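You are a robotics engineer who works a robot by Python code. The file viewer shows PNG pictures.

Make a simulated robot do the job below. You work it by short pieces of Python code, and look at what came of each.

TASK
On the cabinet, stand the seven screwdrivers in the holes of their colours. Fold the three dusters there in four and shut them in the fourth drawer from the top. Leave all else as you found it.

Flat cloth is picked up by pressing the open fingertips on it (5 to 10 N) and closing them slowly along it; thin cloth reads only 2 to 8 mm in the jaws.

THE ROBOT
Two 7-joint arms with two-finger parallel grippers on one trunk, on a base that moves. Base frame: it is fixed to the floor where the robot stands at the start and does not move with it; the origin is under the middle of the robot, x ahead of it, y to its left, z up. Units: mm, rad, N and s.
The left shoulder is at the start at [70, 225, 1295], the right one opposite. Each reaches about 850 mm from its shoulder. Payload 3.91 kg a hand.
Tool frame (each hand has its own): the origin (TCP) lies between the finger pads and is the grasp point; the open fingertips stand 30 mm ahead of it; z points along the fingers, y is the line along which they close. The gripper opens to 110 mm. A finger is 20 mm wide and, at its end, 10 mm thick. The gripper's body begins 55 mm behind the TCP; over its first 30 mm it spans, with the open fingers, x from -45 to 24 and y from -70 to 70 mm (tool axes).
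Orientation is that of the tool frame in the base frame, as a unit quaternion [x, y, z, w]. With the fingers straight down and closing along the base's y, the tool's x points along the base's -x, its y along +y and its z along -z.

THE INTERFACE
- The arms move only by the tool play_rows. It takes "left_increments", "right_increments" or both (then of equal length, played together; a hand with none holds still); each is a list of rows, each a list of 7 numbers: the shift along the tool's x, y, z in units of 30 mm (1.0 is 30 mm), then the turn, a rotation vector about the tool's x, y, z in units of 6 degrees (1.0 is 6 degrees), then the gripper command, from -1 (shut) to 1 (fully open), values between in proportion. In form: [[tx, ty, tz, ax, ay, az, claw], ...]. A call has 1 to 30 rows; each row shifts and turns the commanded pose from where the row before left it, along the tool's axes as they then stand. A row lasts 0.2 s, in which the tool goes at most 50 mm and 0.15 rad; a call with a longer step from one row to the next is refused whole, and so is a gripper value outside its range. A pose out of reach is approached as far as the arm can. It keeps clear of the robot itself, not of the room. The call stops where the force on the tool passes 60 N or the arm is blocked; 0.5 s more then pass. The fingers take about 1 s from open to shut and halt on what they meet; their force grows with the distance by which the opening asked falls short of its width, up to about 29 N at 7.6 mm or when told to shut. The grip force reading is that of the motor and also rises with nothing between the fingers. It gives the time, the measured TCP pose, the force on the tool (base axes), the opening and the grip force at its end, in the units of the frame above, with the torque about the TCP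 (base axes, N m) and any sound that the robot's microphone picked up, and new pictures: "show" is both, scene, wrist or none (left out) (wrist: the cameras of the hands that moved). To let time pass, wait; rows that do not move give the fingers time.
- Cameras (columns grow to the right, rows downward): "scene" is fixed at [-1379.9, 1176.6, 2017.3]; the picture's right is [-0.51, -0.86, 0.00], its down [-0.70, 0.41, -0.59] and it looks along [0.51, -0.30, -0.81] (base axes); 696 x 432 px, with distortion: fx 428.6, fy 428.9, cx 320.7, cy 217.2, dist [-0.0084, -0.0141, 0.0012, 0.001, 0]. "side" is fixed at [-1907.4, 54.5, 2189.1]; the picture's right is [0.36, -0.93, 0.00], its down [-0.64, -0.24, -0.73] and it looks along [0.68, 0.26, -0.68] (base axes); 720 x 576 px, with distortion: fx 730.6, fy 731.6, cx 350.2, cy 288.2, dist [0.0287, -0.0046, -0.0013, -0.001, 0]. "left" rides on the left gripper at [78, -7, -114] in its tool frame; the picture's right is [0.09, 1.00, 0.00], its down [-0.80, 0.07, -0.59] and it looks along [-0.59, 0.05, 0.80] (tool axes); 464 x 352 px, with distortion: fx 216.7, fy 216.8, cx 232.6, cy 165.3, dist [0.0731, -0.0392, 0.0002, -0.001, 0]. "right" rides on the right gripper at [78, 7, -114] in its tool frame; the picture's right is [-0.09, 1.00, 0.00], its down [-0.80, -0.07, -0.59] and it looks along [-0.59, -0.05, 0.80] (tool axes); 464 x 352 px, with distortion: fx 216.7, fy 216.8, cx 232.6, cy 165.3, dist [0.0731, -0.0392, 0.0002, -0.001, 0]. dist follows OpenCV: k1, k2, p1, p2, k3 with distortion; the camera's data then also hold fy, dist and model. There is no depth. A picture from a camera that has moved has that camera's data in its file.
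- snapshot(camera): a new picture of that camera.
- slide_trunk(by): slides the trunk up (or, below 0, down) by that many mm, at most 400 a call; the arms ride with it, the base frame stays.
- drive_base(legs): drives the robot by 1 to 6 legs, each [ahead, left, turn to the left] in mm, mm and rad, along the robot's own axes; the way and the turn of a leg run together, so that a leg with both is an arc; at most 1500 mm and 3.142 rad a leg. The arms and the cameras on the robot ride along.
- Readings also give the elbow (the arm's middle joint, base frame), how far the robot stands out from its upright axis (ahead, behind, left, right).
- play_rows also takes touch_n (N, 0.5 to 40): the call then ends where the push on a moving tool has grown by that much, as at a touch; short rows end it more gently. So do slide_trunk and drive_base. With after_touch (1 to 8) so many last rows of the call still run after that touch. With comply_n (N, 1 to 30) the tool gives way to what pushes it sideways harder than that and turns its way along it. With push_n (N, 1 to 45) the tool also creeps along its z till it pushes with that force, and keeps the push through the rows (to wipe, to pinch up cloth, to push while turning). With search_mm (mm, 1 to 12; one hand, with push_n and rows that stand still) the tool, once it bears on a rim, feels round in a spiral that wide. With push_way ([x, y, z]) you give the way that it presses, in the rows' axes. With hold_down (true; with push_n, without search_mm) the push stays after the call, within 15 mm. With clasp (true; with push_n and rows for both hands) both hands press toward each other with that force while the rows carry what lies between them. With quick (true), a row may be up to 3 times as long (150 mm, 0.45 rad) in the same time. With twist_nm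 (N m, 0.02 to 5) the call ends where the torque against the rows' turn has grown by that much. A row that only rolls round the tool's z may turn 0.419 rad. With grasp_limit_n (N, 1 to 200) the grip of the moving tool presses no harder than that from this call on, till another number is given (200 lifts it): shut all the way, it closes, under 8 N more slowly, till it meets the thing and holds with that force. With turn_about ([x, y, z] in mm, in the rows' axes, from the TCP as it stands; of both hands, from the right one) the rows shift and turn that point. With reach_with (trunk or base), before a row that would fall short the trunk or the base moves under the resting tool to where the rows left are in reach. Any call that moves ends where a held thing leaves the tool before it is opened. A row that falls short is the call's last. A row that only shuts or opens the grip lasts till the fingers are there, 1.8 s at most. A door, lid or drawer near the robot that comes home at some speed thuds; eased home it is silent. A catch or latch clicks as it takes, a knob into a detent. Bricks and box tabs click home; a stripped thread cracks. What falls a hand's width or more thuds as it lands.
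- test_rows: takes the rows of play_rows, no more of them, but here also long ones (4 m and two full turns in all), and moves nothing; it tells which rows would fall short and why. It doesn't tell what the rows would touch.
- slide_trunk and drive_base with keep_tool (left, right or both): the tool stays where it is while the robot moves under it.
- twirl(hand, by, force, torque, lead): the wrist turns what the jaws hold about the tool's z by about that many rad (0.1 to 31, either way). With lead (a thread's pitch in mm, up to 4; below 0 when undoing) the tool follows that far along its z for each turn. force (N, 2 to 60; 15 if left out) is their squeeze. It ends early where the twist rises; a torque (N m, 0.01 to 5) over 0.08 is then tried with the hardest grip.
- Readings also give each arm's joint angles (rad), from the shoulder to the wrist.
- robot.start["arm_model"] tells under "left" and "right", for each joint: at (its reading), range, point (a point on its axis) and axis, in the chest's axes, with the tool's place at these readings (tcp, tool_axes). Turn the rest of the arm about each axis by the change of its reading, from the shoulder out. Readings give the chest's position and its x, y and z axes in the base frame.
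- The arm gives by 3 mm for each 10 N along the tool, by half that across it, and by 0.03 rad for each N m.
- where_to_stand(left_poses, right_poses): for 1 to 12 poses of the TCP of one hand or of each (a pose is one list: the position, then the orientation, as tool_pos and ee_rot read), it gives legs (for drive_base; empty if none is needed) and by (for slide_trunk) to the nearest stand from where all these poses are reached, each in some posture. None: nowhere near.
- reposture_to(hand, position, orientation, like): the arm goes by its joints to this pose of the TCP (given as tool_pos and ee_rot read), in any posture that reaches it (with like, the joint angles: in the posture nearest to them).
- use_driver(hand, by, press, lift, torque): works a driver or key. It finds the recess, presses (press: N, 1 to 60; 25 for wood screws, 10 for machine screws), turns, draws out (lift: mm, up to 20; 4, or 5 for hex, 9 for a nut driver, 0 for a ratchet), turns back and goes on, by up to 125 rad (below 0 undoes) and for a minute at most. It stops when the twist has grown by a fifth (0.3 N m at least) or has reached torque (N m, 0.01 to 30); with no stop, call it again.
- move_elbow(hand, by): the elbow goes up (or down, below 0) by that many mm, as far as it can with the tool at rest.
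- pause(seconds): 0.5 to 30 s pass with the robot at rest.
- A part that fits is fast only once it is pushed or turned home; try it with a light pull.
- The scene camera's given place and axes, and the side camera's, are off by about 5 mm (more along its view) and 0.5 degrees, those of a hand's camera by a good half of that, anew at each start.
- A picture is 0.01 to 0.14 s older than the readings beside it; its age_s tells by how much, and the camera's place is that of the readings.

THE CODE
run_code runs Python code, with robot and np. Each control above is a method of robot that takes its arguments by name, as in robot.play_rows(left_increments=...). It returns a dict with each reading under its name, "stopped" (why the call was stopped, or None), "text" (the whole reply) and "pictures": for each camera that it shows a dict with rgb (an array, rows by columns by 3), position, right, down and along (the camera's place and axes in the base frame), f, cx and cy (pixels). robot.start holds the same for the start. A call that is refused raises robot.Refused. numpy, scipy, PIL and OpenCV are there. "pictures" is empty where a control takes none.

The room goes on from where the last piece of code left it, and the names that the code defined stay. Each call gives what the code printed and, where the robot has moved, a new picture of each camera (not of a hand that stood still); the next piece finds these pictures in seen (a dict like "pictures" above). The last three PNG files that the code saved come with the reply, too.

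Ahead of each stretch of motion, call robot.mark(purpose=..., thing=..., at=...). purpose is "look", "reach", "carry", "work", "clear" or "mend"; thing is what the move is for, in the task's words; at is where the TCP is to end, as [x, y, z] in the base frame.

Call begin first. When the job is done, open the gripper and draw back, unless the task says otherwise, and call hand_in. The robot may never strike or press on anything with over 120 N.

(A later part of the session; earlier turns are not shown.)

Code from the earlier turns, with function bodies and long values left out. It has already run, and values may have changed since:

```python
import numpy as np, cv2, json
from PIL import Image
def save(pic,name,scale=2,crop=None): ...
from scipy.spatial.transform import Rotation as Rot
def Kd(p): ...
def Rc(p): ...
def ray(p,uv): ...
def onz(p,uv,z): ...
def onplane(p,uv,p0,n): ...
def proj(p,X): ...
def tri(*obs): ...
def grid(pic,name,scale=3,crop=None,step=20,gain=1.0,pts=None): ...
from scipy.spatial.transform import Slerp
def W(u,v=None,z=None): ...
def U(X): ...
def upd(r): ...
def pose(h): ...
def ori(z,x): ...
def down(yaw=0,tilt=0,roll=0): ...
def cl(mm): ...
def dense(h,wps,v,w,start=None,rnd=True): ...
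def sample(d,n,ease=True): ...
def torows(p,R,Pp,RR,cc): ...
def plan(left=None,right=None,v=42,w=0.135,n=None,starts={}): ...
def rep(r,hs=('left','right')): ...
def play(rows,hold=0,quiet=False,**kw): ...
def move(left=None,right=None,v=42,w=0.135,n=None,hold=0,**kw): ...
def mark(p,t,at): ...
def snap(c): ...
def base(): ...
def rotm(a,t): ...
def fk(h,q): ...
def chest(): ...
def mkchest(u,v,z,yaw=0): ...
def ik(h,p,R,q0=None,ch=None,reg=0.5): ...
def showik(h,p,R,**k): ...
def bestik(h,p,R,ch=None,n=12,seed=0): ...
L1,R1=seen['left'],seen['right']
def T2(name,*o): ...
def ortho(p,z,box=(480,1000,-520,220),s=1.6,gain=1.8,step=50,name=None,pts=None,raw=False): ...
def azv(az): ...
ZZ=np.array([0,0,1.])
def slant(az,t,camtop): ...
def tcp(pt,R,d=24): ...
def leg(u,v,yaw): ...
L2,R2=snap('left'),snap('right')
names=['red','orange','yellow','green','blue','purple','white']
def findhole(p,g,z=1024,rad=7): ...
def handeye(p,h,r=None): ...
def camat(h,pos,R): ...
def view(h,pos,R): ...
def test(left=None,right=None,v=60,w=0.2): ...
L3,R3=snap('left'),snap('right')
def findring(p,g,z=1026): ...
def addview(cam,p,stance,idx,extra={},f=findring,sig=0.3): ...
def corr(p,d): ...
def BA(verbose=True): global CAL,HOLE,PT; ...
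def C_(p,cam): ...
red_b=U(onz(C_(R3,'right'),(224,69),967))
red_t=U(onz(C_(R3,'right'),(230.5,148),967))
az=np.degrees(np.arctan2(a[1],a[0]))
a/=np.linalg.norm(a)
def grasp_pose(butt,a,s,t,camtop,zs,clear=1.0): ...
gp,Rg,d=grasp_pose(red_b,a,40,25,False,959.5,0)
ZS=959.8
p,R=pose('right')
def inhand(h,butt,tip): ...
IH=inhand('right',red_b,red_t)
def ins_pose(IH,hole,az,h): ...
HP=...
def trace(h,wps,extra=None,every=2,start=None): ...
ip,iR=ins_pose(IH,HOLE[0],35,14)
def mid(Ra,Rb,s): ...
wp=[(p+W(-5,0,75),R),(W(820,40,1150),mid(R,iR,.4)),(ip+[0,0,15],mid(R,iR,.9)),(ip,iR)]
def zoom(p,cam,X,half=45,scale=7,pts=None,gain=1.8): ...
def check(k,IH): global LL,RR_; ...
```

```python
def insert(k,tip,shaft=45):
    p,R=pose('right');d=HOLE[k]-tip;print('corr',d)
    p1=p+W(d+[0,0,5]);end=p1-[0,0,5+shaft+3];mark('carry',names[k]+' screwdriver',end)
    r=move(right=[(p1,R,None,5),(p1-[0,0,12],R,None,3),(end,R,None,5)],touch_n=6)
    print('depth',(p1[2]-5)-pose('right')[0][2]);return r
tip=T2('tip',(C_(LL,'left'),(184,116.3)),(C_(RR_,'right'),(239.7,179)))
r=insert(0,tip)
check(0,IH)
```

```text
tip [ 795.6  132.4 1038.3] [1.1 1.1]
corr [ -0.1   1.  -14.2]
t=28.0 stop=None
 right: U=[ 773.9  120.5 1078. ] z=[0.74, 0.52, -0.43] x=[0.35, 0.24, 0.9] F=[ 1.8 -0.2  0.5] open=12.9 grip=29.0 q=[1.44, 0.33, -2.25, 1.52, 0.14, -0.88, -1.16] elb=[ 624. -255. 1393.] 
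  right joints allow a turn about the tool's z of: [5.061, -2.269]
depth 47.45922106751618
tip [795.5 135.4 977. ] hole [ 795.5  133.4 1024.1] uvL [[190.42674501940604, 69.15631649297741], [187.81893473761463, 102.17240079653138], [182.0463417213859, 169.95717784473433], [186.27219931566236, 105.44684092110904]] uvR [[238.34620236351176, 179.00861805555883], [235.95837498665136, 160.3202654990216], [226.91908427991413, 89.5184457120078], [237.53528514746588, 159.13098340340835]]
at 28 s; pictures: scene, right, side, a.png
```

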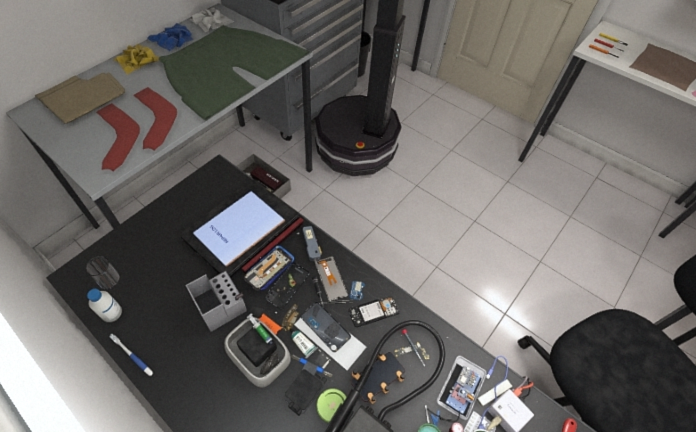

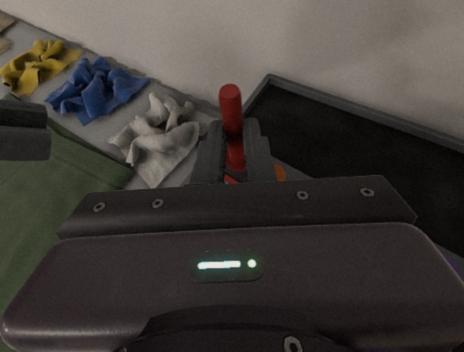

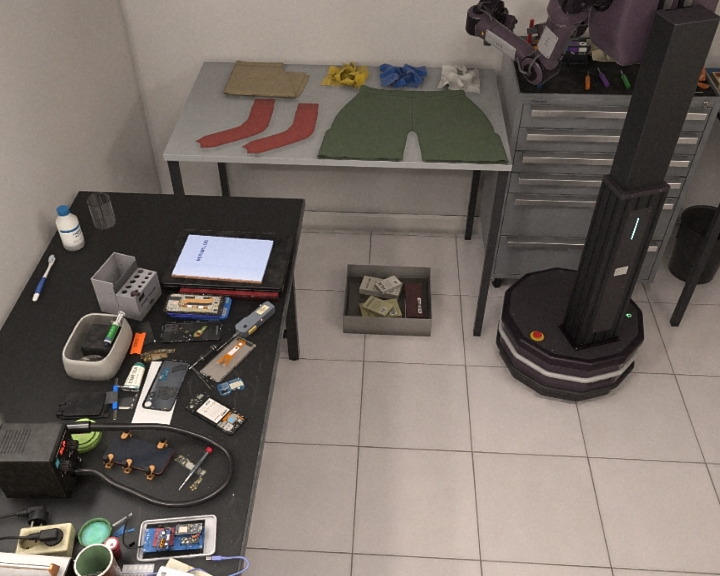

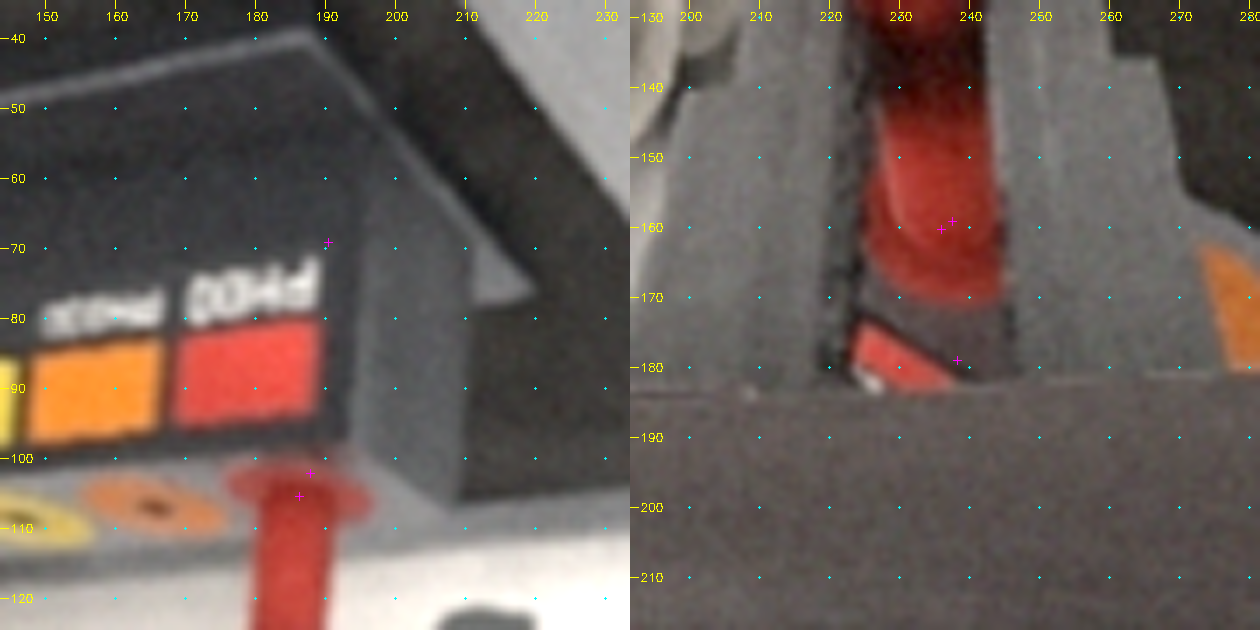

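```python
L1c,R1c=C_(L1,'left'),C_(R1,'right')
SD={}
for n,tipk,l,rr in [('orange','ot',(203.7,46),(421,12)),('purple','pt',(163.3,58),(364,34)),('green','gt',(120.3,52),(319.5,38.5)),('yellow','yt',(69.5,29),(283,23))]:
    b=(U(onz(L1c,l,967.5))+U(onz(R1c,rr,967.5)))/2;t=PT[tipk].copy();t[2]=967.5;SD[n]=(b,t);print(n,b,t,np.linalg.norm(t-b))
SD['blue']=(U(onz(L1c,(307.5,48),967.5)),U(onz(L1c,(266.5,102.3),967.5)))
SD['white']=(U(onz(R1c,(247,32.3),967.5)),U(onz(R1c,(170.7,49.7),967.5)));print(SD['blue'],SD['white'])
def gpose(n,t=40,s=36):
    b,tp=SD[n];a=(tp-b)/np.linalg.norm(tp-b);return grasp_pose(b,a,s,t,True,ZS,1.0)
def release(op=34):
    p,R=pose('right');mark('clear','screwdriver',p-R.apply([0,0,45]))
    r=play({'right_increments':[[0,0,0,0,0,0,cl(op)]]},quiet=True);return r
gp,Rg,d=gpose('orange');p,R=pose('right')
wp=[(p-R.apply([0,0,45]),R),(gp-Rg.apply([0,0,70])+[0,0,25],Rg,cl(40)),(gp-Rg.apply([0,0,60]),Rg,cl(40))]
trace('right',wp);r=test(right=wp+[(gp,Rg)])
if 'every row' in r['text']:
    release();mark('reach','orange screwdriver',gp);move(right=wp)
    RR_=snap('right');ortho(C_(RR_,'right'),967.5,(520,740,-200,60),4,step=20,name='a.png',pts=SD['orange'])
```

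```text
orange [565.5 -51.  967.5] [692.9 -73.2 967.5] 129.32402845644188
purple [ 587.3 -122.7  967.5] [ 716.4 -111.1  967.5] 129.61709099602817
green [ 579.8 -191.2  967.5] [ 707.8 -189.3  967.5] 128.0084079817632
yellow [ 543.8 -250.6  967.5] [ 675.1 -251.7  967.5] 131.25539740079117
(array([565.2, 111.7, 967.5]), array([684.8,  63.9, 967.5])) (array([ 547.3, -306. ,  967.5]), array([ 552.9, -434.2,  967.5]))
0 tcp [ 759.  110. 1086.] low [ 767.  140. 1065.] umax 797 vmax 145
2 tcp [ 701.   69. 1092.] low [ 729.   61. 1068.] umax 738 vmax 115
4 tcp [ 643.   29. 1084.] low [ 665.   14. 1057.] umax 677 vmax 88
6 tcp [ 586.  -12. 1076.] low [ 600.  -31. 1047.] umax 614 vmax 57
8 tcp [ 540.  -47. 1055.] low [ 555.  -29. 1026.] umax 570 vmax 38
9 tcp [ 544.  -47. 1036.] low [ 559.  -30. 1007.] umax 574 vmax 37
8 every row is in reach
t=32.5 stop=None
 right: U=[ 545.   -47.6 1036.7] z=[0.63, -0.11, -0.77] x=[0.75, -0.13, 0.64] F=[-0.6 -0.6  0.2] open=40.7 grip=0.1 q=[0.63, 0.61, -1.6, 2.09, -0.05, -1.8, -1.08] elb=[ 524. -369. 1235.] 
  right joints allow a turn about the tool's z of: [0.524, -2.443]
at 32 s; pictures: scene, right, side, a.png
```

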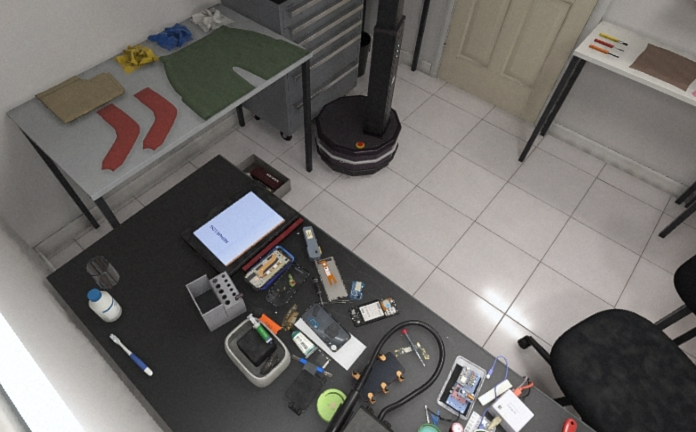

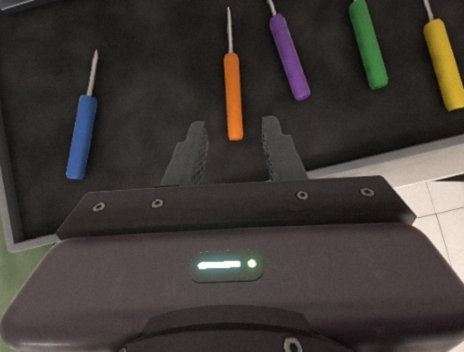

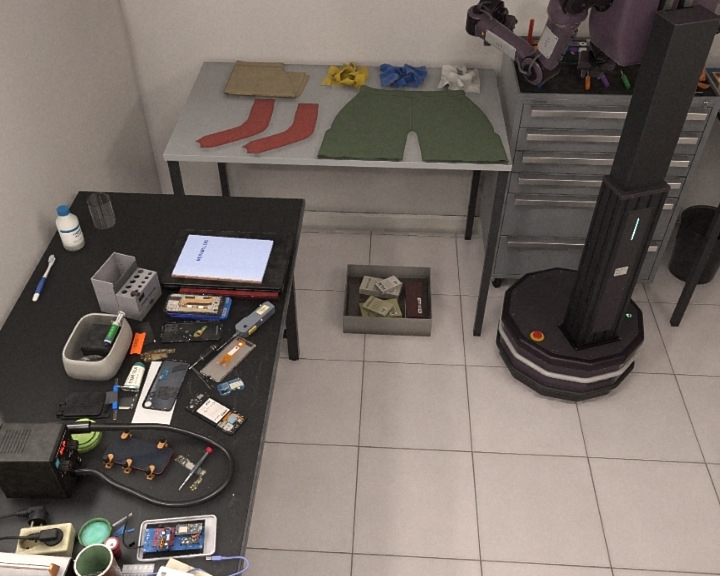

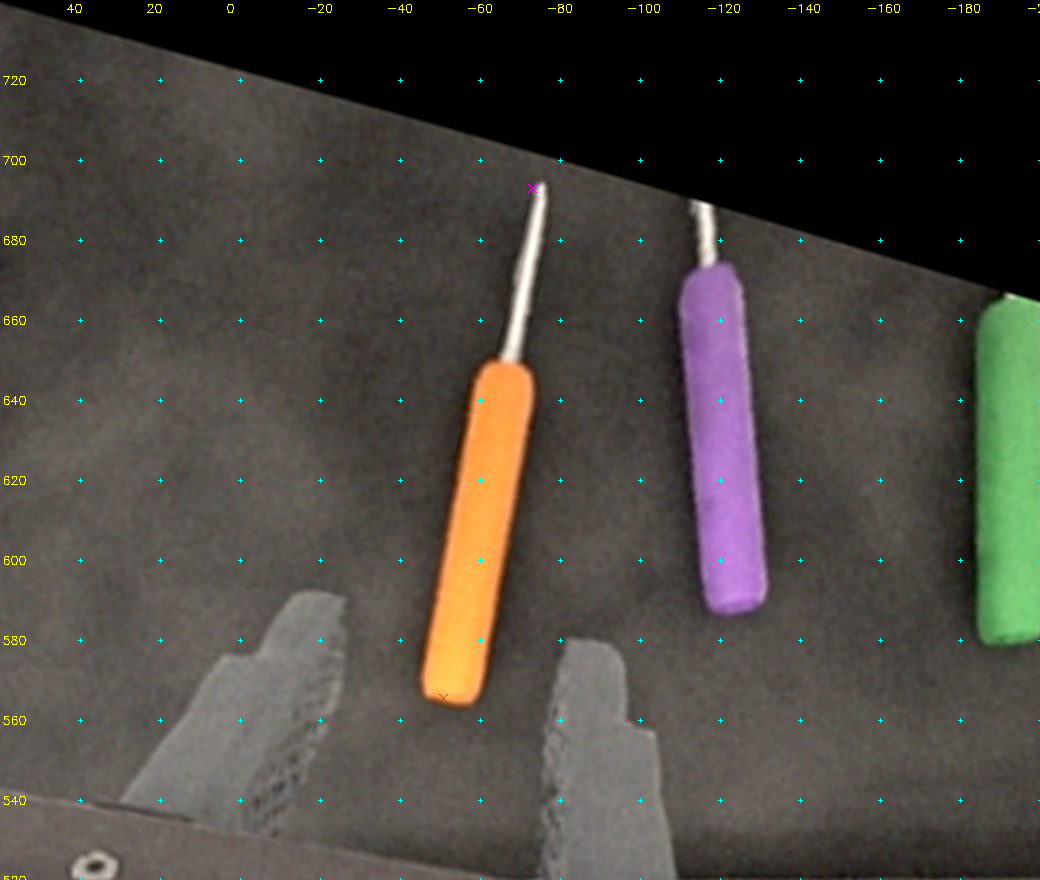

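```python
SD['orange']=(np.array([565,-52.3,967.5]),np.array([694.3,-75.3,967.5]))
def carrywp(p,R,IH,k,az=55,h=12):
    ip,iR=ins_pose(IH,HOLE[k],az,h)
    pm=U(ip)+[-70,-45,10]
    return [(p+[0,0,45],R,None),(W(0.5*(U(p)+pm)*[1,1,0]+[0,0,1105]),mid(R,iR,.35),None),(W(pm),mid(R,iR,.8),None),(ip+[0,0,6],iR,None),(ip,iR,None)]
def predIH(n,gp,Rg):
    b,t=[Rg.inv().apply(W(x)-gp) for x in SD[n]];b[1]=t[1]=0;return b,t
gp,Rg,d=gpose('orange');IHp=predIH('orange',gp,Rg);wp=carrywp(gp,Rg,IHp,1)
trace('right',wp,IHp,start=(gp,Rg));test(right=[(gp,Rg)]+wp)
```

```text
0 tcp [ 582.  -55. 1011.] low [597. -38. 981.] umax 612 vmax 29 obj [[565.0, -52.0, 988.0], [694.0, -75.0, 988.0]]
2 tcp [ 596.  -45. 1051.] low [ 600.  -63. 1019.] umax 627 vmax 42 obj [[579.0, -37.0, 1030.0], [704.0, -74.0, 1019.0]]
4 tcp [ 617.  -30. 1073.] low [ 616.  -42. 1038.] umax 650 vmax 55 obj [[600.0, -15.0, 1056.0], [716.0, -70.0, 1027.0]]
6 tcp [ 638.  -15. 1096.] low [ 632.  -19. 1059.] umax 673 vmax 62 obj [[623.0, 5.0, 1083.0], [725.0, -61.0, 1034.0]]
8 tcp [ 656.   -2. 1113.] low [ 647.    2. 1077.] umax 700 vmax 62 obj [[644.0, 23.0, 1105.0], [730.0, -48.0, 1036.0]]
10 tcp [ 672.   10. 1127.] low [ 670.    3. 1090.] umax 722 vmax 56 obj [[664.0, 37.0, 1125.0], [732.0, -32.0, 1036.0]]
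12 tcp [ 689.   22. 1141.] low [ 683.   23. 1104.] umax 739 vmax 46 obj [[685.0, 50.0, 1144.0], [734.0, -12.0, 1039.0]]
14 tcp [ 705.   33. 1155.] low [ 697.   42. 1119.] umax 751 vmax 60 obj [[707.0, 60.0, 1164.0], [738.0, 13.0, 1045.0]]
16 tcp [ 735.   53. 1159.] low [ 726.   70. 1127.] umax 785 vmax 85 obj [[742.0, 77.0, 1172.0], [757.0, 50.0, 1045.0]]
18 tcp [ 774.   78. 1157.] low [ 767.  102. 1129.] umax 825 vmax 114 obj [[786.0, 98.0, 1173.0], [788.0, 94.0, 1042.0]]
19 tcp [ 781.   83. 1150.] low [ 807.   85. 1124.] umax 831 vmax 118 obj [[794.0, 101.0, 1167.0], [794.0, 101.0, 1036.0]]
15 right hand would fall short: row 11, 12, 13, 14, 15 (row 11: the arm would meet the robot's body; short by 11.0 mm and 0.122 rad; another posture of the arm reaches the last pose; with reach_with the robot looks for a place from which the rows are in reach)
at 32 s; pictures: scene, side
```

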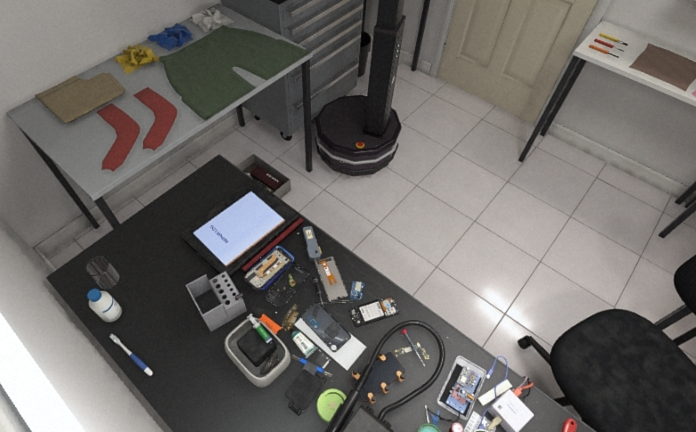

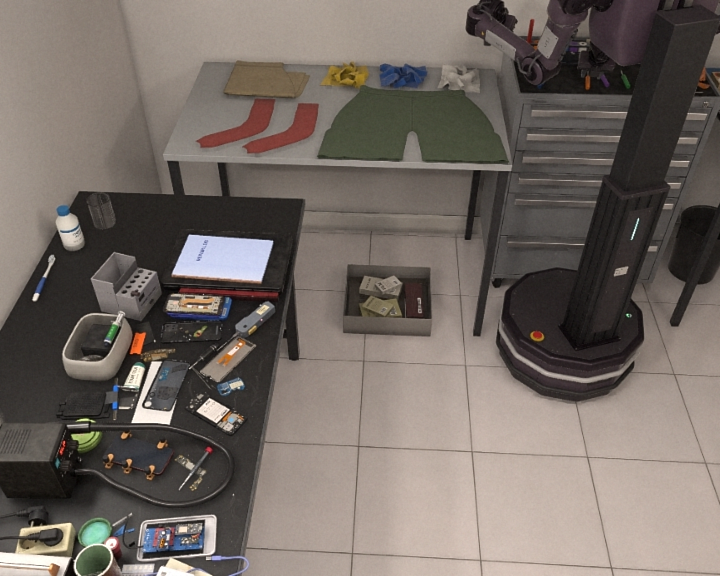

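```python
import io,contextlib
def qtrace(h,wps,every=3,q0=None,start=None):
    d=dense(h,wps,42,.135,start);n=int(np.ceil(d[0][-1]))+1;Pp,RR,_=sample(d,n);q=q0
    for i in range(n):
        q,e,mg,pts=ik(h,Pp[i],RR[i],q0=q)
        if i%every==0 or i==n-1: print(i,np.round(q,2).tolist(),round(e,1),U(pts[3]).round())
qtrace('right',[(gp,Rg)]+wp)
def carry2(p,R,IH,k,az,h=12,sgn=1,n=6):
    ip,iR=ins_pose(IH,HOLE[k],az,h)
    z0=U(R.apply([0,0,1]));z1=U(iR.apply([0,0,1]))
    a0,a1=[np.degrees(np.arctan2(z[1],z[0])) for z in(z0,z1)];t0,t1=[np.degrees(np.arccos(-z[2])) for z in(z0,z1)]
    out=[(p+[0,0,40],R,None)];p0=U(p)+[0,0,40];p1=U(ip)+[0,0,6]
    for s in np.arange(1,n+1)/n:
        Rs=slant(a0+(a1-a0)*s,t0+(t1-t0)*s,True)*Rot.from_rotvec([0,0,sgn*np.pi*s])
        q=p0+(p1-p0)*np.array([s**1.3,s**1.3,np.sin(s*np.pi/2)])+[0,0,15*np.sin(np.pi*s)]
        out.append((W(q),Rs,None))
    out[-1]=(out[-1][0],iR,None)
    return out+[(ip,iR,None)]
for az in(55,40,75):
    print(az);test(right=[(gp,Rg)]+carrywp(gp,Rg,IHp,1,az));test(right=[(gp,Rg)]+carry2(gp,Rg,IHp,1,az));test(right=[(gp,Rg)]+carry2(gp,Rg,IHp,1,az,sgn=-1))
```

```text
0 [0.63, 0.62, -1.6, 2.03, -0.06, -1.74, -1.07] 0.0 [ 526. -372. 1235.]
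3 [0.51, 0.66, -1.36, 2.06, -0.01, -1.7, -1.2] 0.0 [ 506. -389. 1227.]
6 [0.25, 0.52, -0.94, 2.07, 0.11, -1.66, -1.32] 0.0 [ 451. -374. 1186.]
9 [0.12, 0.27, -0.62, 2.05, 0.15, -1.64, -1.35] 0.0 [ 403. -322. 1155.]
12 [0.07, 0.04, -0.44, 2.02, 0.28, -1.6, -1.38] 0.0 [ 369. -263. 1145.]
15 [0.11, -0.2, -0.34, 1.96, 0.7, -1.53, -1.62] 0.0 [ 355. -196. 1154.]
18 [0.26, -0.15, 0.03, 1.79, -1.11, -1.26, 0.25] 0.0 [ 407. -200. 1162.]
21 [0.39, 0.16, -0.28, 1.63, -0.82, -0.89, 0.62] 0.0 [ 469. -271. 1176.]
55
15 right hand would fall short: row 11, 12, 13, 14, 15 (row 11: the arm would meet the robot's body; short by 11.0 mm and 0.122 rad; another posture of the arm reaches the last pose; with reach_with the robot looks for a place from which the rows are in reach)
16 every row is in reach
23 right hand would fall short: row 19, 20, 21, 22, 23 (row 19: joint 3, 7 at its end (1 is at the shoulder); short by 11.0 mm and 0.157 rad; another posture of the arm reaches the last pose; with reach_with the robot looks for a place from which the rows are in reach)
40
16 every row is in reach
16 every row is in reach
22 right hand would fall short: row 20, 21, 22 (row 20: joint 3, 7 at its end (1 is at the shoulder); short by 15.0 mm and 0.192 rad; another posture of the arm reaches the last pose; with reach_with the robot looks for a place from which the rows are in reach)
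75
14 right hand would fall short: row 11, 12, 13, 14 (row 11: the arm would meet the robot's body; short by 4.0 mm and 0.035 rad; another posture of the arm reaches the last pose; with reach_with the robot looks for a place from which the rows are in reach)
15 every row is in reach
25 right hand would fall short: row 18, 19, 20, 21, 22, 23, 24, 25 (row 18: joint 3, 7 at its end (1 is at the shoulder); short by 3.0 mm and 0.052 rad; another posture of the arm reaches the last pose; with reach_with the robot looks for a place from which the rows are in reach)
at 32 s; pictures: scene, side
```

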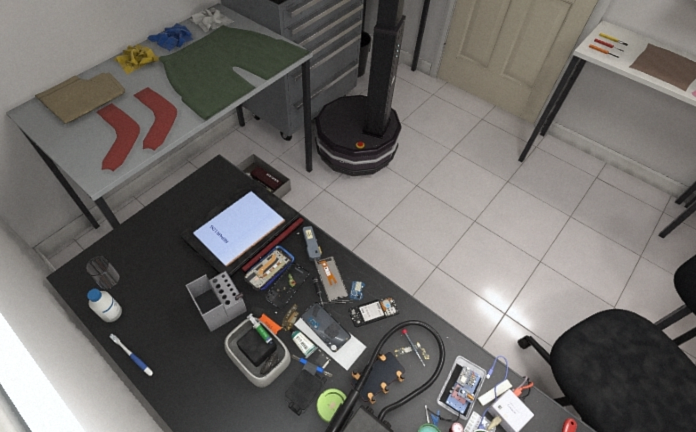

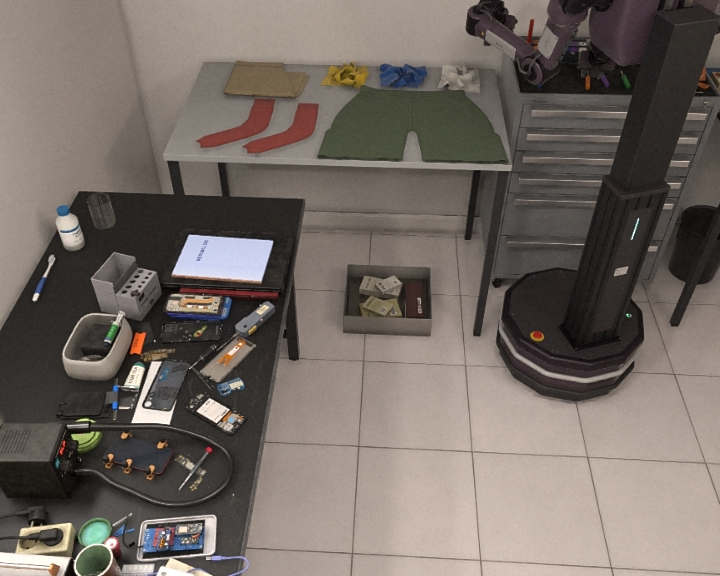

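```python
def pick(n,t=40,s=36):
    global IH
    gp,Rg,d=gpose(n,t,s);mark('reach',n+' screwdriver',gp)
    r=move(right=[(gp+[0,0,7],Rg,cl(34),22),(gp,Rg,cl(30),7)],quiet=True)
    assert not r['stopped'],r['text']
    r=play({'right_increments':[[0,0,0,0,0,0,-1]]})
    IH=inhand('right',*SD[n]);assert 9<r['right_opening']<17
def carry(k,az=55,**kw):
    p,R=pose('right');wp=carry2(p,R,IH,k,az,**kw)
    r=test(right=wp);assert 'every row' in r['text']
    mark('carry',names[k]+' screwdriver',wp[-1][0]);move(right=wp);check(k,IH)
trace('right',carry2(gp,Rg,IHp,1,55),IHp,start=(gp,Rg))
pick('orange');carry(1)
```

```text
0 tcp [ 582.  -55. 1011.] low [597. -38. 981.] umax 612 vmax 29 obj [[565.0, -52.0, 988.0], [694.0, -75.0, 988.0]]
2 tcp [ 591.  -49. 1050.] low [ 598.  -66. 1018.] umax 623 vmax 36 obj [[576.0, -40.0, 1028.0], [702.0, -76.0, 1027.0]]
4 tcp [ 605.  -39. 1076.] low [ 611.  -49. 1040.] umax 639 vmax 43 obj [[592.0, -24.0, 1056.0], [712.0, -76.0, 1048.0]]
6 tcp [ 624.  -26. 1099.] low [ 628.  -29. 1062.] umax 659 vmax 48 obj [[613.0, -5.0, 1083.0], [725.0, -69.0, 1061.0]]
8 tcp [ 644.  -12. 1119.] low [ 648.   -7. 1082.] umax 680 vmax 49 obj [[635.0, 13.0, 1109.0], [739.0, -57.0, 1067.0]]
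10 tcp [ 666.    3. 1136.] low [ 676.   -3. 1100.] umax 702 vmax 46 obj [[660.0, 30.0, 1132.0], [752.0, -39.0, 1069.0]]
12 tcp [ 689.   19. 1147.] low [ 695.   20. 1110.] umax 725 vmax 42 obj [[686.0, 47.0, 1150.0], [763.0, -16.0, 1065.0]]
14 tcp [ 713.   36. 1155.] low [ 715.   44. 1119.] umax 748 vmax 65 obj [[714.0, 63.0, 1164.0], [774.0, 12.0, 1058.0]]
16 tcp [ 738.   53. 1159.] low [ 737.   68. 1125.] umax 771 vmax 86 obj [[743.0, 77.0, 1173.0], [783.0, 44.0, 1052.0]]
18 tcp [ 764.   71. 1158.] low [ 759.   92. 1127.] umax 807 vmax 105 obj [[773.0, 92.0, 1174.0], [789.0, 77.0, 1044.0]]
20 tcp [ 781.   83. 1150.] low [ 807.   85. 1124.] umax 831 vmax 118 obj [[794.0, 101.0, 1167.0], [794.0, 101.0, 1036.0]]
t=34.6 stop=None
 right: U=[581.9 -54.3 990.6] z=[0.63, -0.11, -0.77] x=[0.76, -0.13, 0.64] F=[-1.3 -0.8  1.3] open=12.9 grip=28.9 q=[0.64, 0.63, -1.61, 1.94, -0.06, -1.64, -1.06] elb=[ 525. -374. 1238.] 
  right joints allow a turn about the tool's z of: [5.061, -2.793]
in hand [-27.9   0.9   6.8] [72.8  1.1 91.1]
15 every row is in reach
t=40.1 stop=None
 right: U=[ 780.3   82.1 1150.4] z=[0.44, 0.63, -0.64] x=[-0.37, -0.52, -0.77] F=[ 0.9 -0.7 -1.4] open=12.9 grip=29.2 q=[0.28, -0.14, -0.02, 1.66, -0.73, -1.07, 0.19] elb=[ 409. -201. 1164.] 
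  right joints allow a turn about the tool's z of: [0.0, -5.236]
tip [ 793.1  101.4 1036.1] hole [ 794.3  101.5 1024.1] uvL [[164.48495944172976, 116.14531110677514], [161.47001050158514, 148.63046862384223], [154.3017207327739, 218.302405324154], [165.96243165410243, 107.49150938883281]] uvR [[225.8257754607773, 7.683531488281005], [229.27000230130204, 63.252356620385825], [236.3599841419158, 178.37212511952217], [223.66797913067342, -6.787649003349173]]
at 40 s; pictures: scene, right, side, a.png
```

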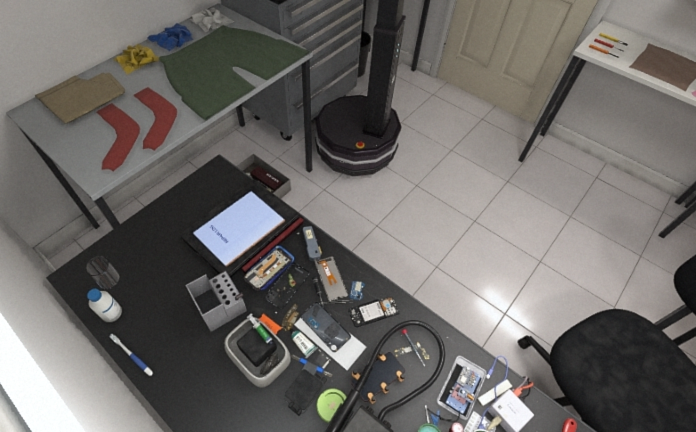

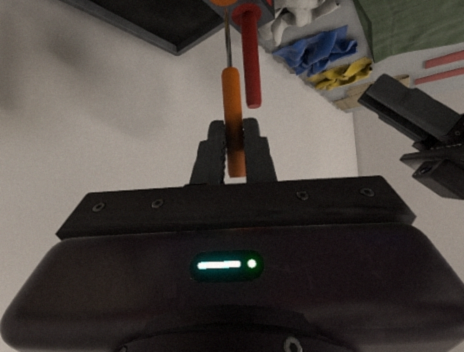

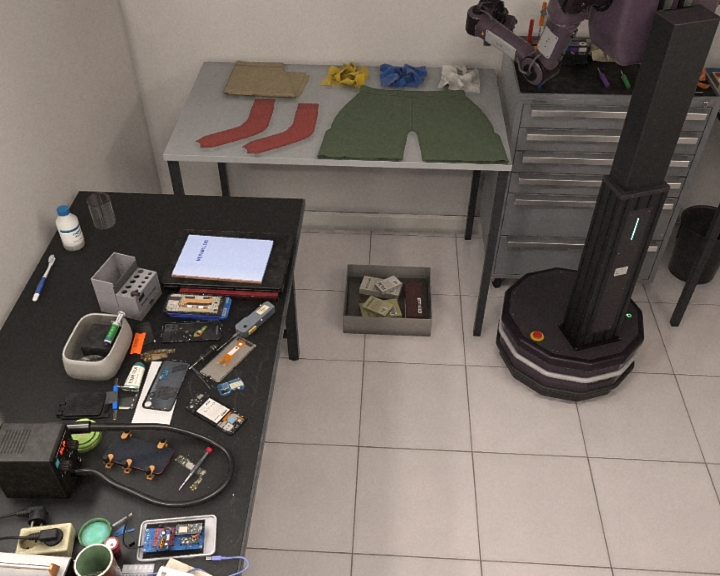

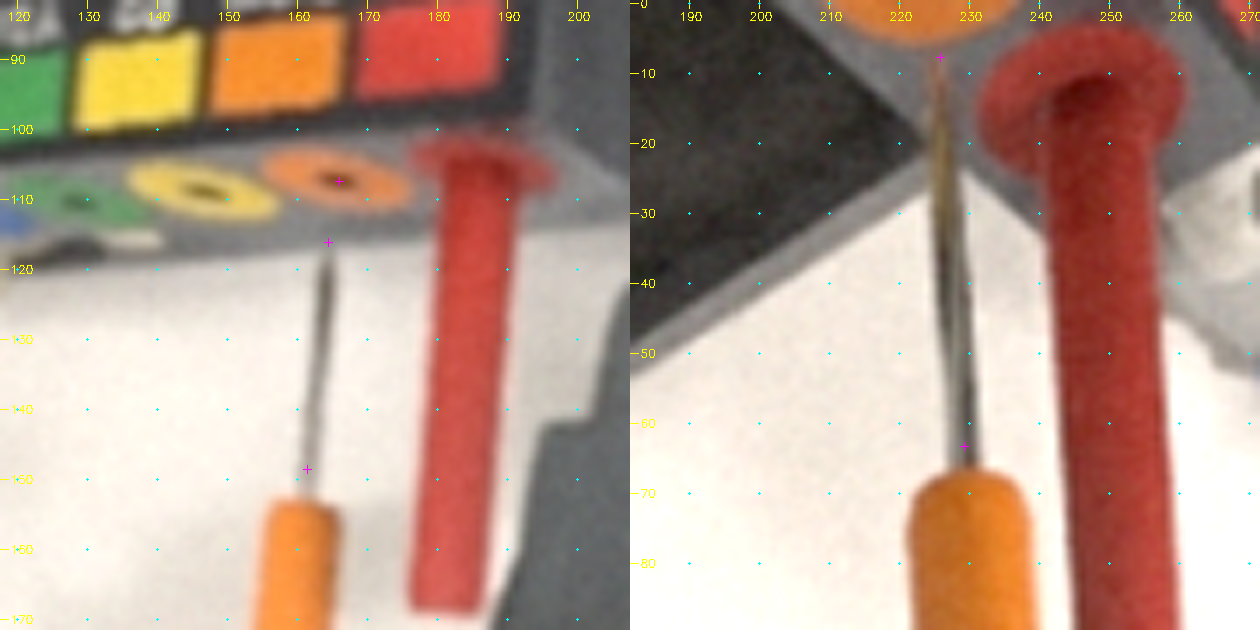

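```python
def back2(p,R,n,t=40,s=36,m=6):
    gp,Rg,d=gpose(n,t,s)
    z0=U(R.apply([0,0,1]));z1=U(Rg.apply([0,0,1]))
    a0,a1=[np.degrees(np.arctan2(z[1],z[0])) for z in(z0,z1)];t0,t1=[np.degrees(np.arccos(-z[2])) for z in(z0,z1)]
    p0=U(p-R.apply([0,0,40]));p1=U(gp-Rg.apply([0,0,60]));out=[(W(p0),R,None)]
    for s_ in np.arange(1,m+1)/m:
        Rs=slant(a0+(a1-a0)*s_,t0+(t1-t0)*s_,True)*Rot.from_rotvec([0,0,np.pi*(1-s_)])
        q=p0+(p1-p0)*np.array([1-(1-s_)**1.3,1-(1-s_)**1.3,s_**1.5])+[0,0,12*np.sin(np.pi*s_)]
        out.append((W(q),Rs,cl(40)))
    return out,gp,Rg
def nextsd(n,t=40,s=36):
    global RR_
    p,R=pose('right');wp,gp,Rg=back2(p,R,n,t,s)
    r=test(right=wp+[(gp,Rg)]);assert 'every row' in r['text']
    release(26);mark('reach',n+' screwdriver',gp);move(right=wp)
    RR_=snap('right');c=(SD[n][0]+SD[n][1])/2
    ortho(C_(RR_,'right'),967.5,(round(c[0]-100),round(c[0]+100),round(c[1]-110),round(c[1]+110)),4,step=20,name='a.png',pts=SD[n])
def seat(k,uvL,uvR):
    tip=T2('tip',(C_(LL,'left'),uvL),(C_(RR_,'right'),uvR));z0=pose('right')[0][2]
    r=insert(k,tip,shaft=44);dep=HOLE[k][2]-(tip[2]-(z0-pose('right')[0][2]));assert dep>40,dep
seat(1,(164.4,116.8),(225.6,8.3));nextsd('yellow')
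```

```text
tip [ 793.2  101.2 1036.9] [0.1 0.1]
corr [  1.1   0.3 -12.8]
t=44.1 stop=None
 right: U=[ 782.4   82.1 1091.5] z=[0.44, 0.63, -0.64] x=[-0.37, -0.53, -0.77] F=[1.6 0.7 0.4] open=12.9 grip=28.8 q=[0.23, -0.07, -0.09, 1.56, -0.6, -0.9, 0.11] elb=[ 404. -225. 1157.] 
  right joints allow a turn about the tool's z of: [0.175, -5.061]
depth 46.13440698492377
16 every row is in reach
t=50.2 stop=None
 right: U=[ 522.5 -250.1 1035.4] z=[0.65, -0.01, -0.76] x=[0.76, -0.01, 0.65] F=[-1.6  0.5  0.8] open=39.9 grip=0.0 q=[-0.55, 1.05, -0.97, 2.38, 1.28, -0.82, -2.66] elb=[ 345. -537. 1298.] 
  right joints allow a turn about the tool's z of: [6.109, -0.349]
at 50 s; pictures: scene, right, side, a.png
```

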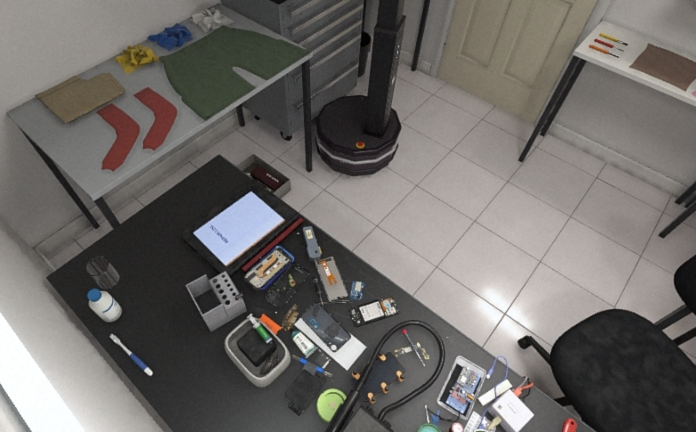

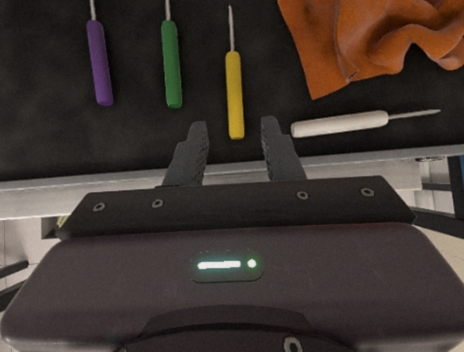

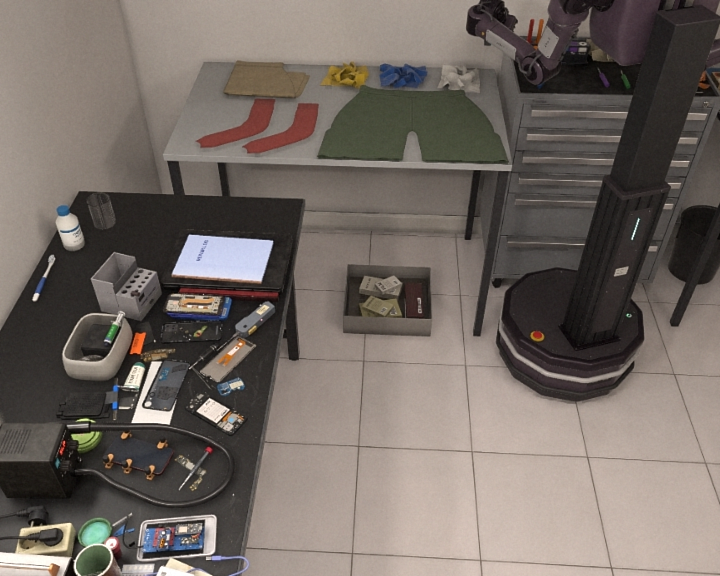

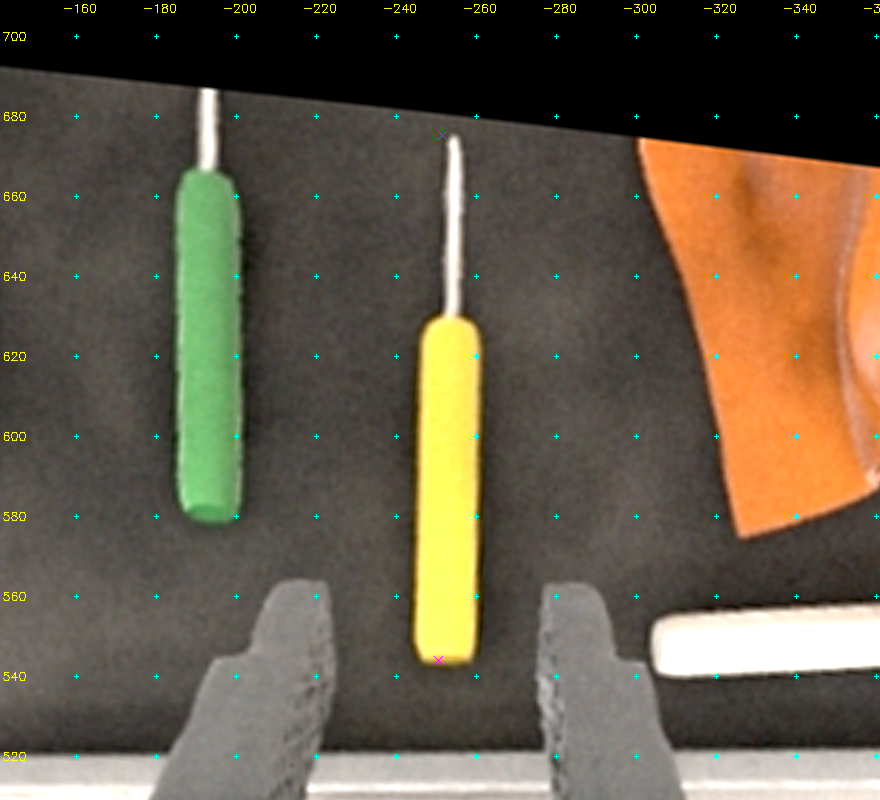

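```python
RY=RR_
SD['yellow']=(np.array([544.5,-252.3,967.5]),np.array([675,-254.4,967.5]))
gp,Rg,d=gpose('yellow');IHp=predIH('yellow',gp,Rg)
r=test(right=[(gp,Rg)]+carry2(gp,Rg,IHp,2,55));assert 'every row' in r['text']
pick('yellow');carry(2)
```

```text
16 every row is in reach
t=52.2 stop=None
 right: U=[ 560.8 -252.9  990.6] z=[0.64, -0.01, -0.77] x=[0.77, -0.01, 0.64] F=[0.3 0.  1. ] open=12.9 grip=29.1 q=[-0.45, 1.07, -0.9, 2.21, 0.96, -0.88, -2.33] elb=[ 362. -535. 1297.] 
  right joints allow a turn about the tool's z of: [5.236, -0.698]
in hand [-27.3  -0.3   7.3] [73.  -0.3 90.9]
15 every row is in reach
t=56.9 stop=None
 right: U=[ 780.    53.  1150.2] z=[0.44, 0.63, -0.64] x=[-0.36, -0.53, -0.77] F=[ 1.   0.1 -2. ] open=12.9 grip=29.0 q=[0.25, -0.12, 0.06, 1.71, -0.86, -1.06, 0.25] elb=[ 404. -210. 1160.] 
  right joints allow a turn about the tool's z of: [0.0, -5.061]
tip [ 793.6   71.9 1036. ] hole [ 793.1   69.6 1024.1] uvL [[147.39490606553565, 117.39321719373586], [144.20433352262359, 148.55871817790728], [136.68622128933674, 214.9083022505802], [146.64470071045278, 108.8756517665165]] uvR [[225.75890649313865, 6.822198881755753], [229.29236843269683, 62.66316165972158], [236.4798430342121, 176.9323748568288], [223.38171431971338, -10.846686018387686]]
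at 57 s; pictures: scene, right, side, a.png
```

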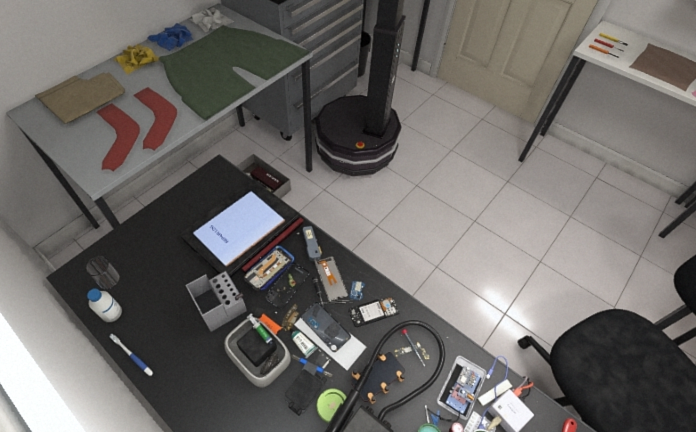

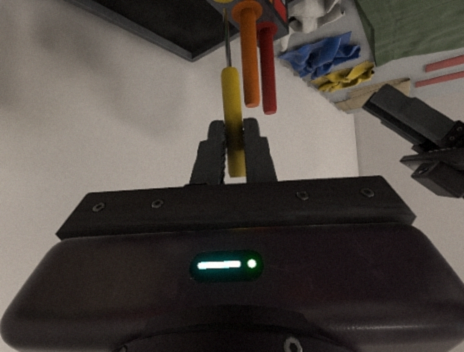

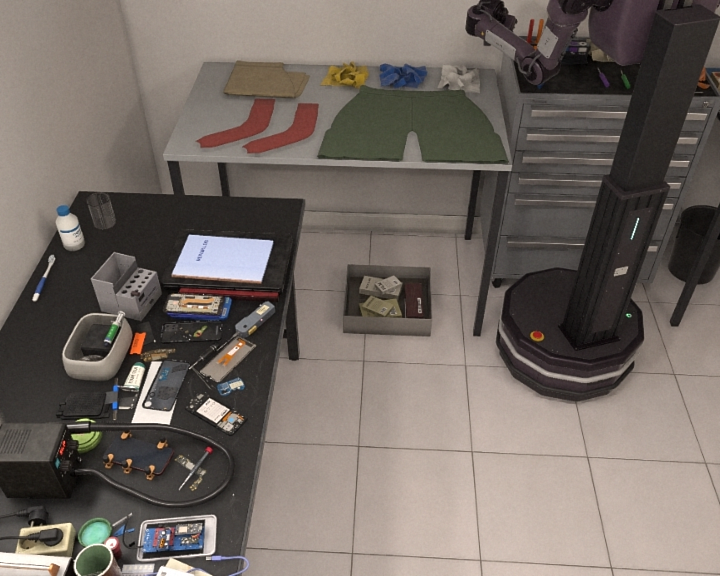

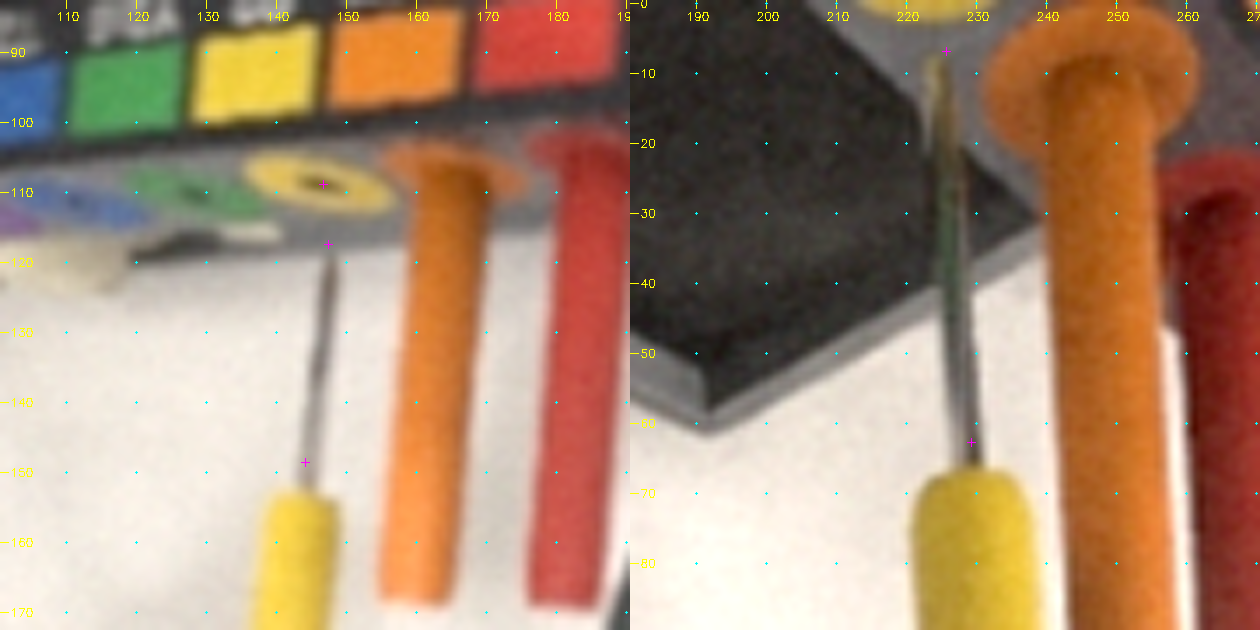

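```python
seat(2,(147.7,118),(224.3,7.5));nextsd('green')
```

```text
tip [ 794.6   71.3 1036.4] [0.1 0.1]
corr [ -1.6  -1.7 -12.3]
t=60.8 stop=None
 right: U=[ 778.4   49.4 1091.4] z=[0.44, 0.63, -0.64] x=[-0.36, -0.53, -0.77] F=[ 1.8  1.5 -1.1] open=12.9 grip=28.7 q=[0.18, -0.04, -0.01, 1.63, -0.7, -0.9, 0.15] elb=[ 393. -237. 1153.] 
  right joints allow a turn about the tool's z of: [0.175, -5.061]
depth 46.52102502810294
16 every row is in reach
t=66.8 stop=None
 right: U=[ 556.9 -191.4 1035.7] z=[0.64, 0.0, -0.77] x=[0.77, 0.01, 0.64] F=[0.  0.1 0.8] open=39.9 grip=0.1 q=[-0.05, 0.9, -1.31, 2.28, 1.49, -1.03, -2.84] elb=[ 400. -486. 1243.] 
  right joints allow a turn about the tool's z of: [6.283, -0.175]
at 67 s; pictures: scene, right, side, a.png
```

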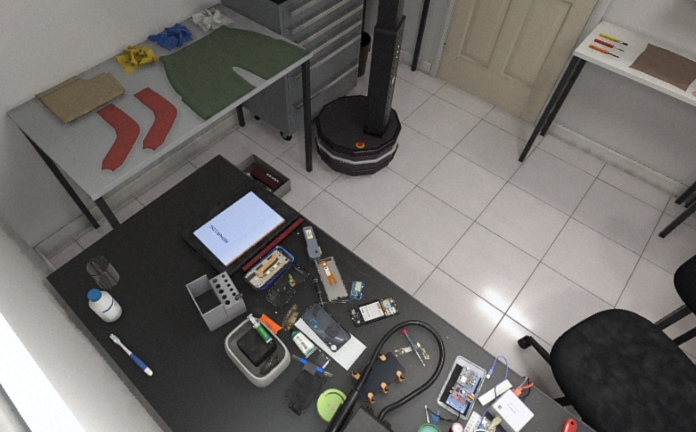

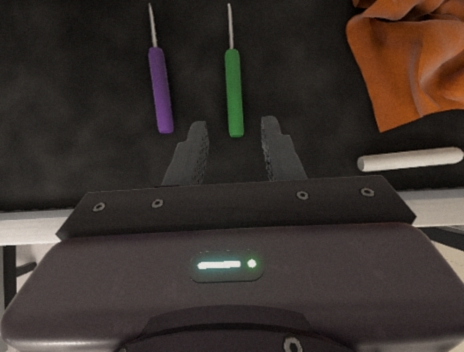

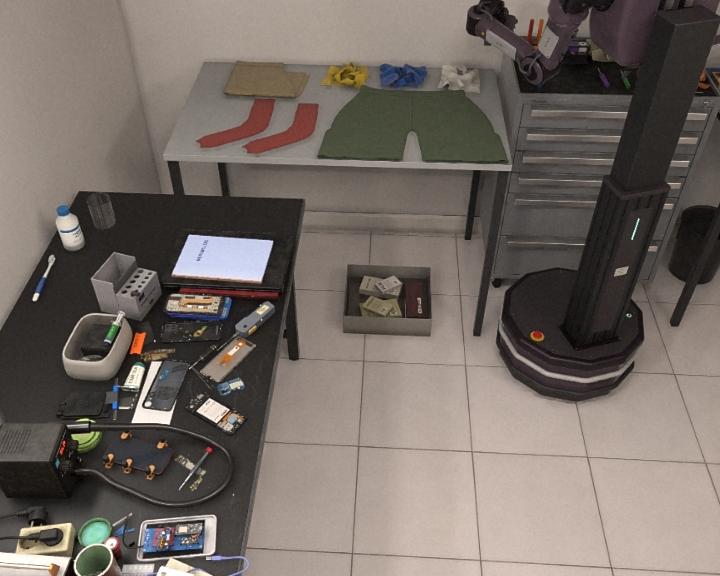

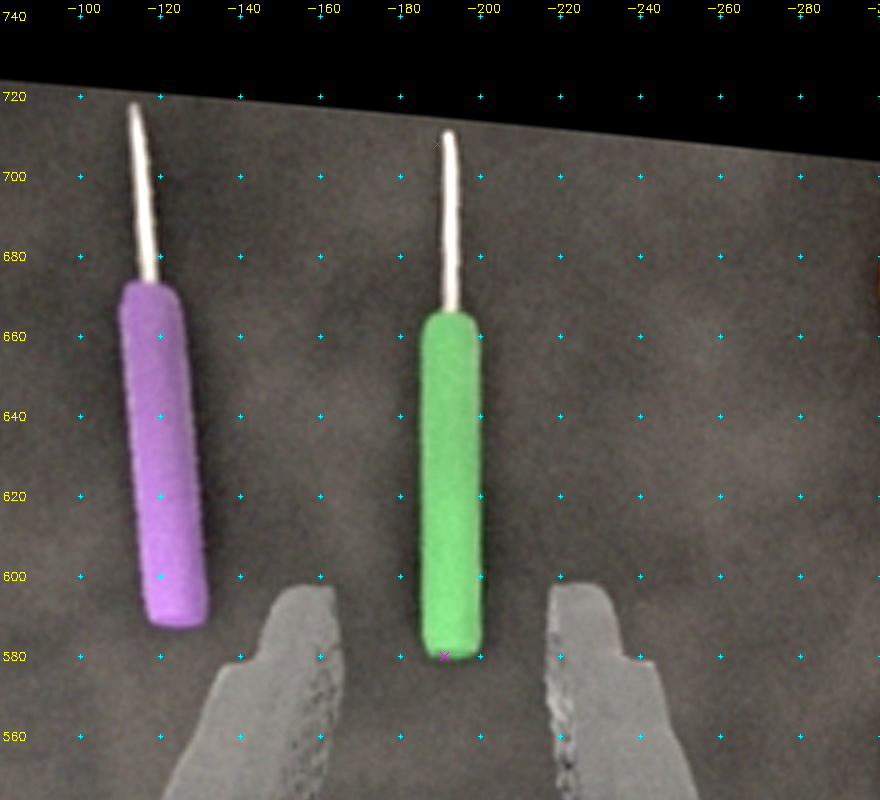

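```python
SD['green']=(np.array([581,-192.8,967.5]),np.array([711,-192.2,967.5]))
SD['purple']=(np.array([588.5,-124.3,967.5]),np.array([718,-113.5,967.5]))
gp,Rg,d=gpose('green');IHp=predIH('green',gp,Rg)
r=test(right=[(gp,Rg)]+carry2(gp,Rg,IHp,3,55));assert 'every row' in r['text']
pick('green');carry(3)
```

```text
16 right hand would fall short: row 11 (row 11: the arm would meet the robot's body; short by 12.0 mm and 0.105 rad; another posture of the arm reaches the last pose; with reach_with the robot looks for a place from which the rows are in reach)
Traceback (most recent call last):
  File "code34", line 5, in <module>
    r=test(right=[(gp,Rg)]+carry2(gp,Rg,IHp,3,55));assert 'every row' in r['text']
                                                          ^^^^^^^^^^^^^^^^^^^^^^^^
AssertionError
at 67 s; pictures: scene, side
```

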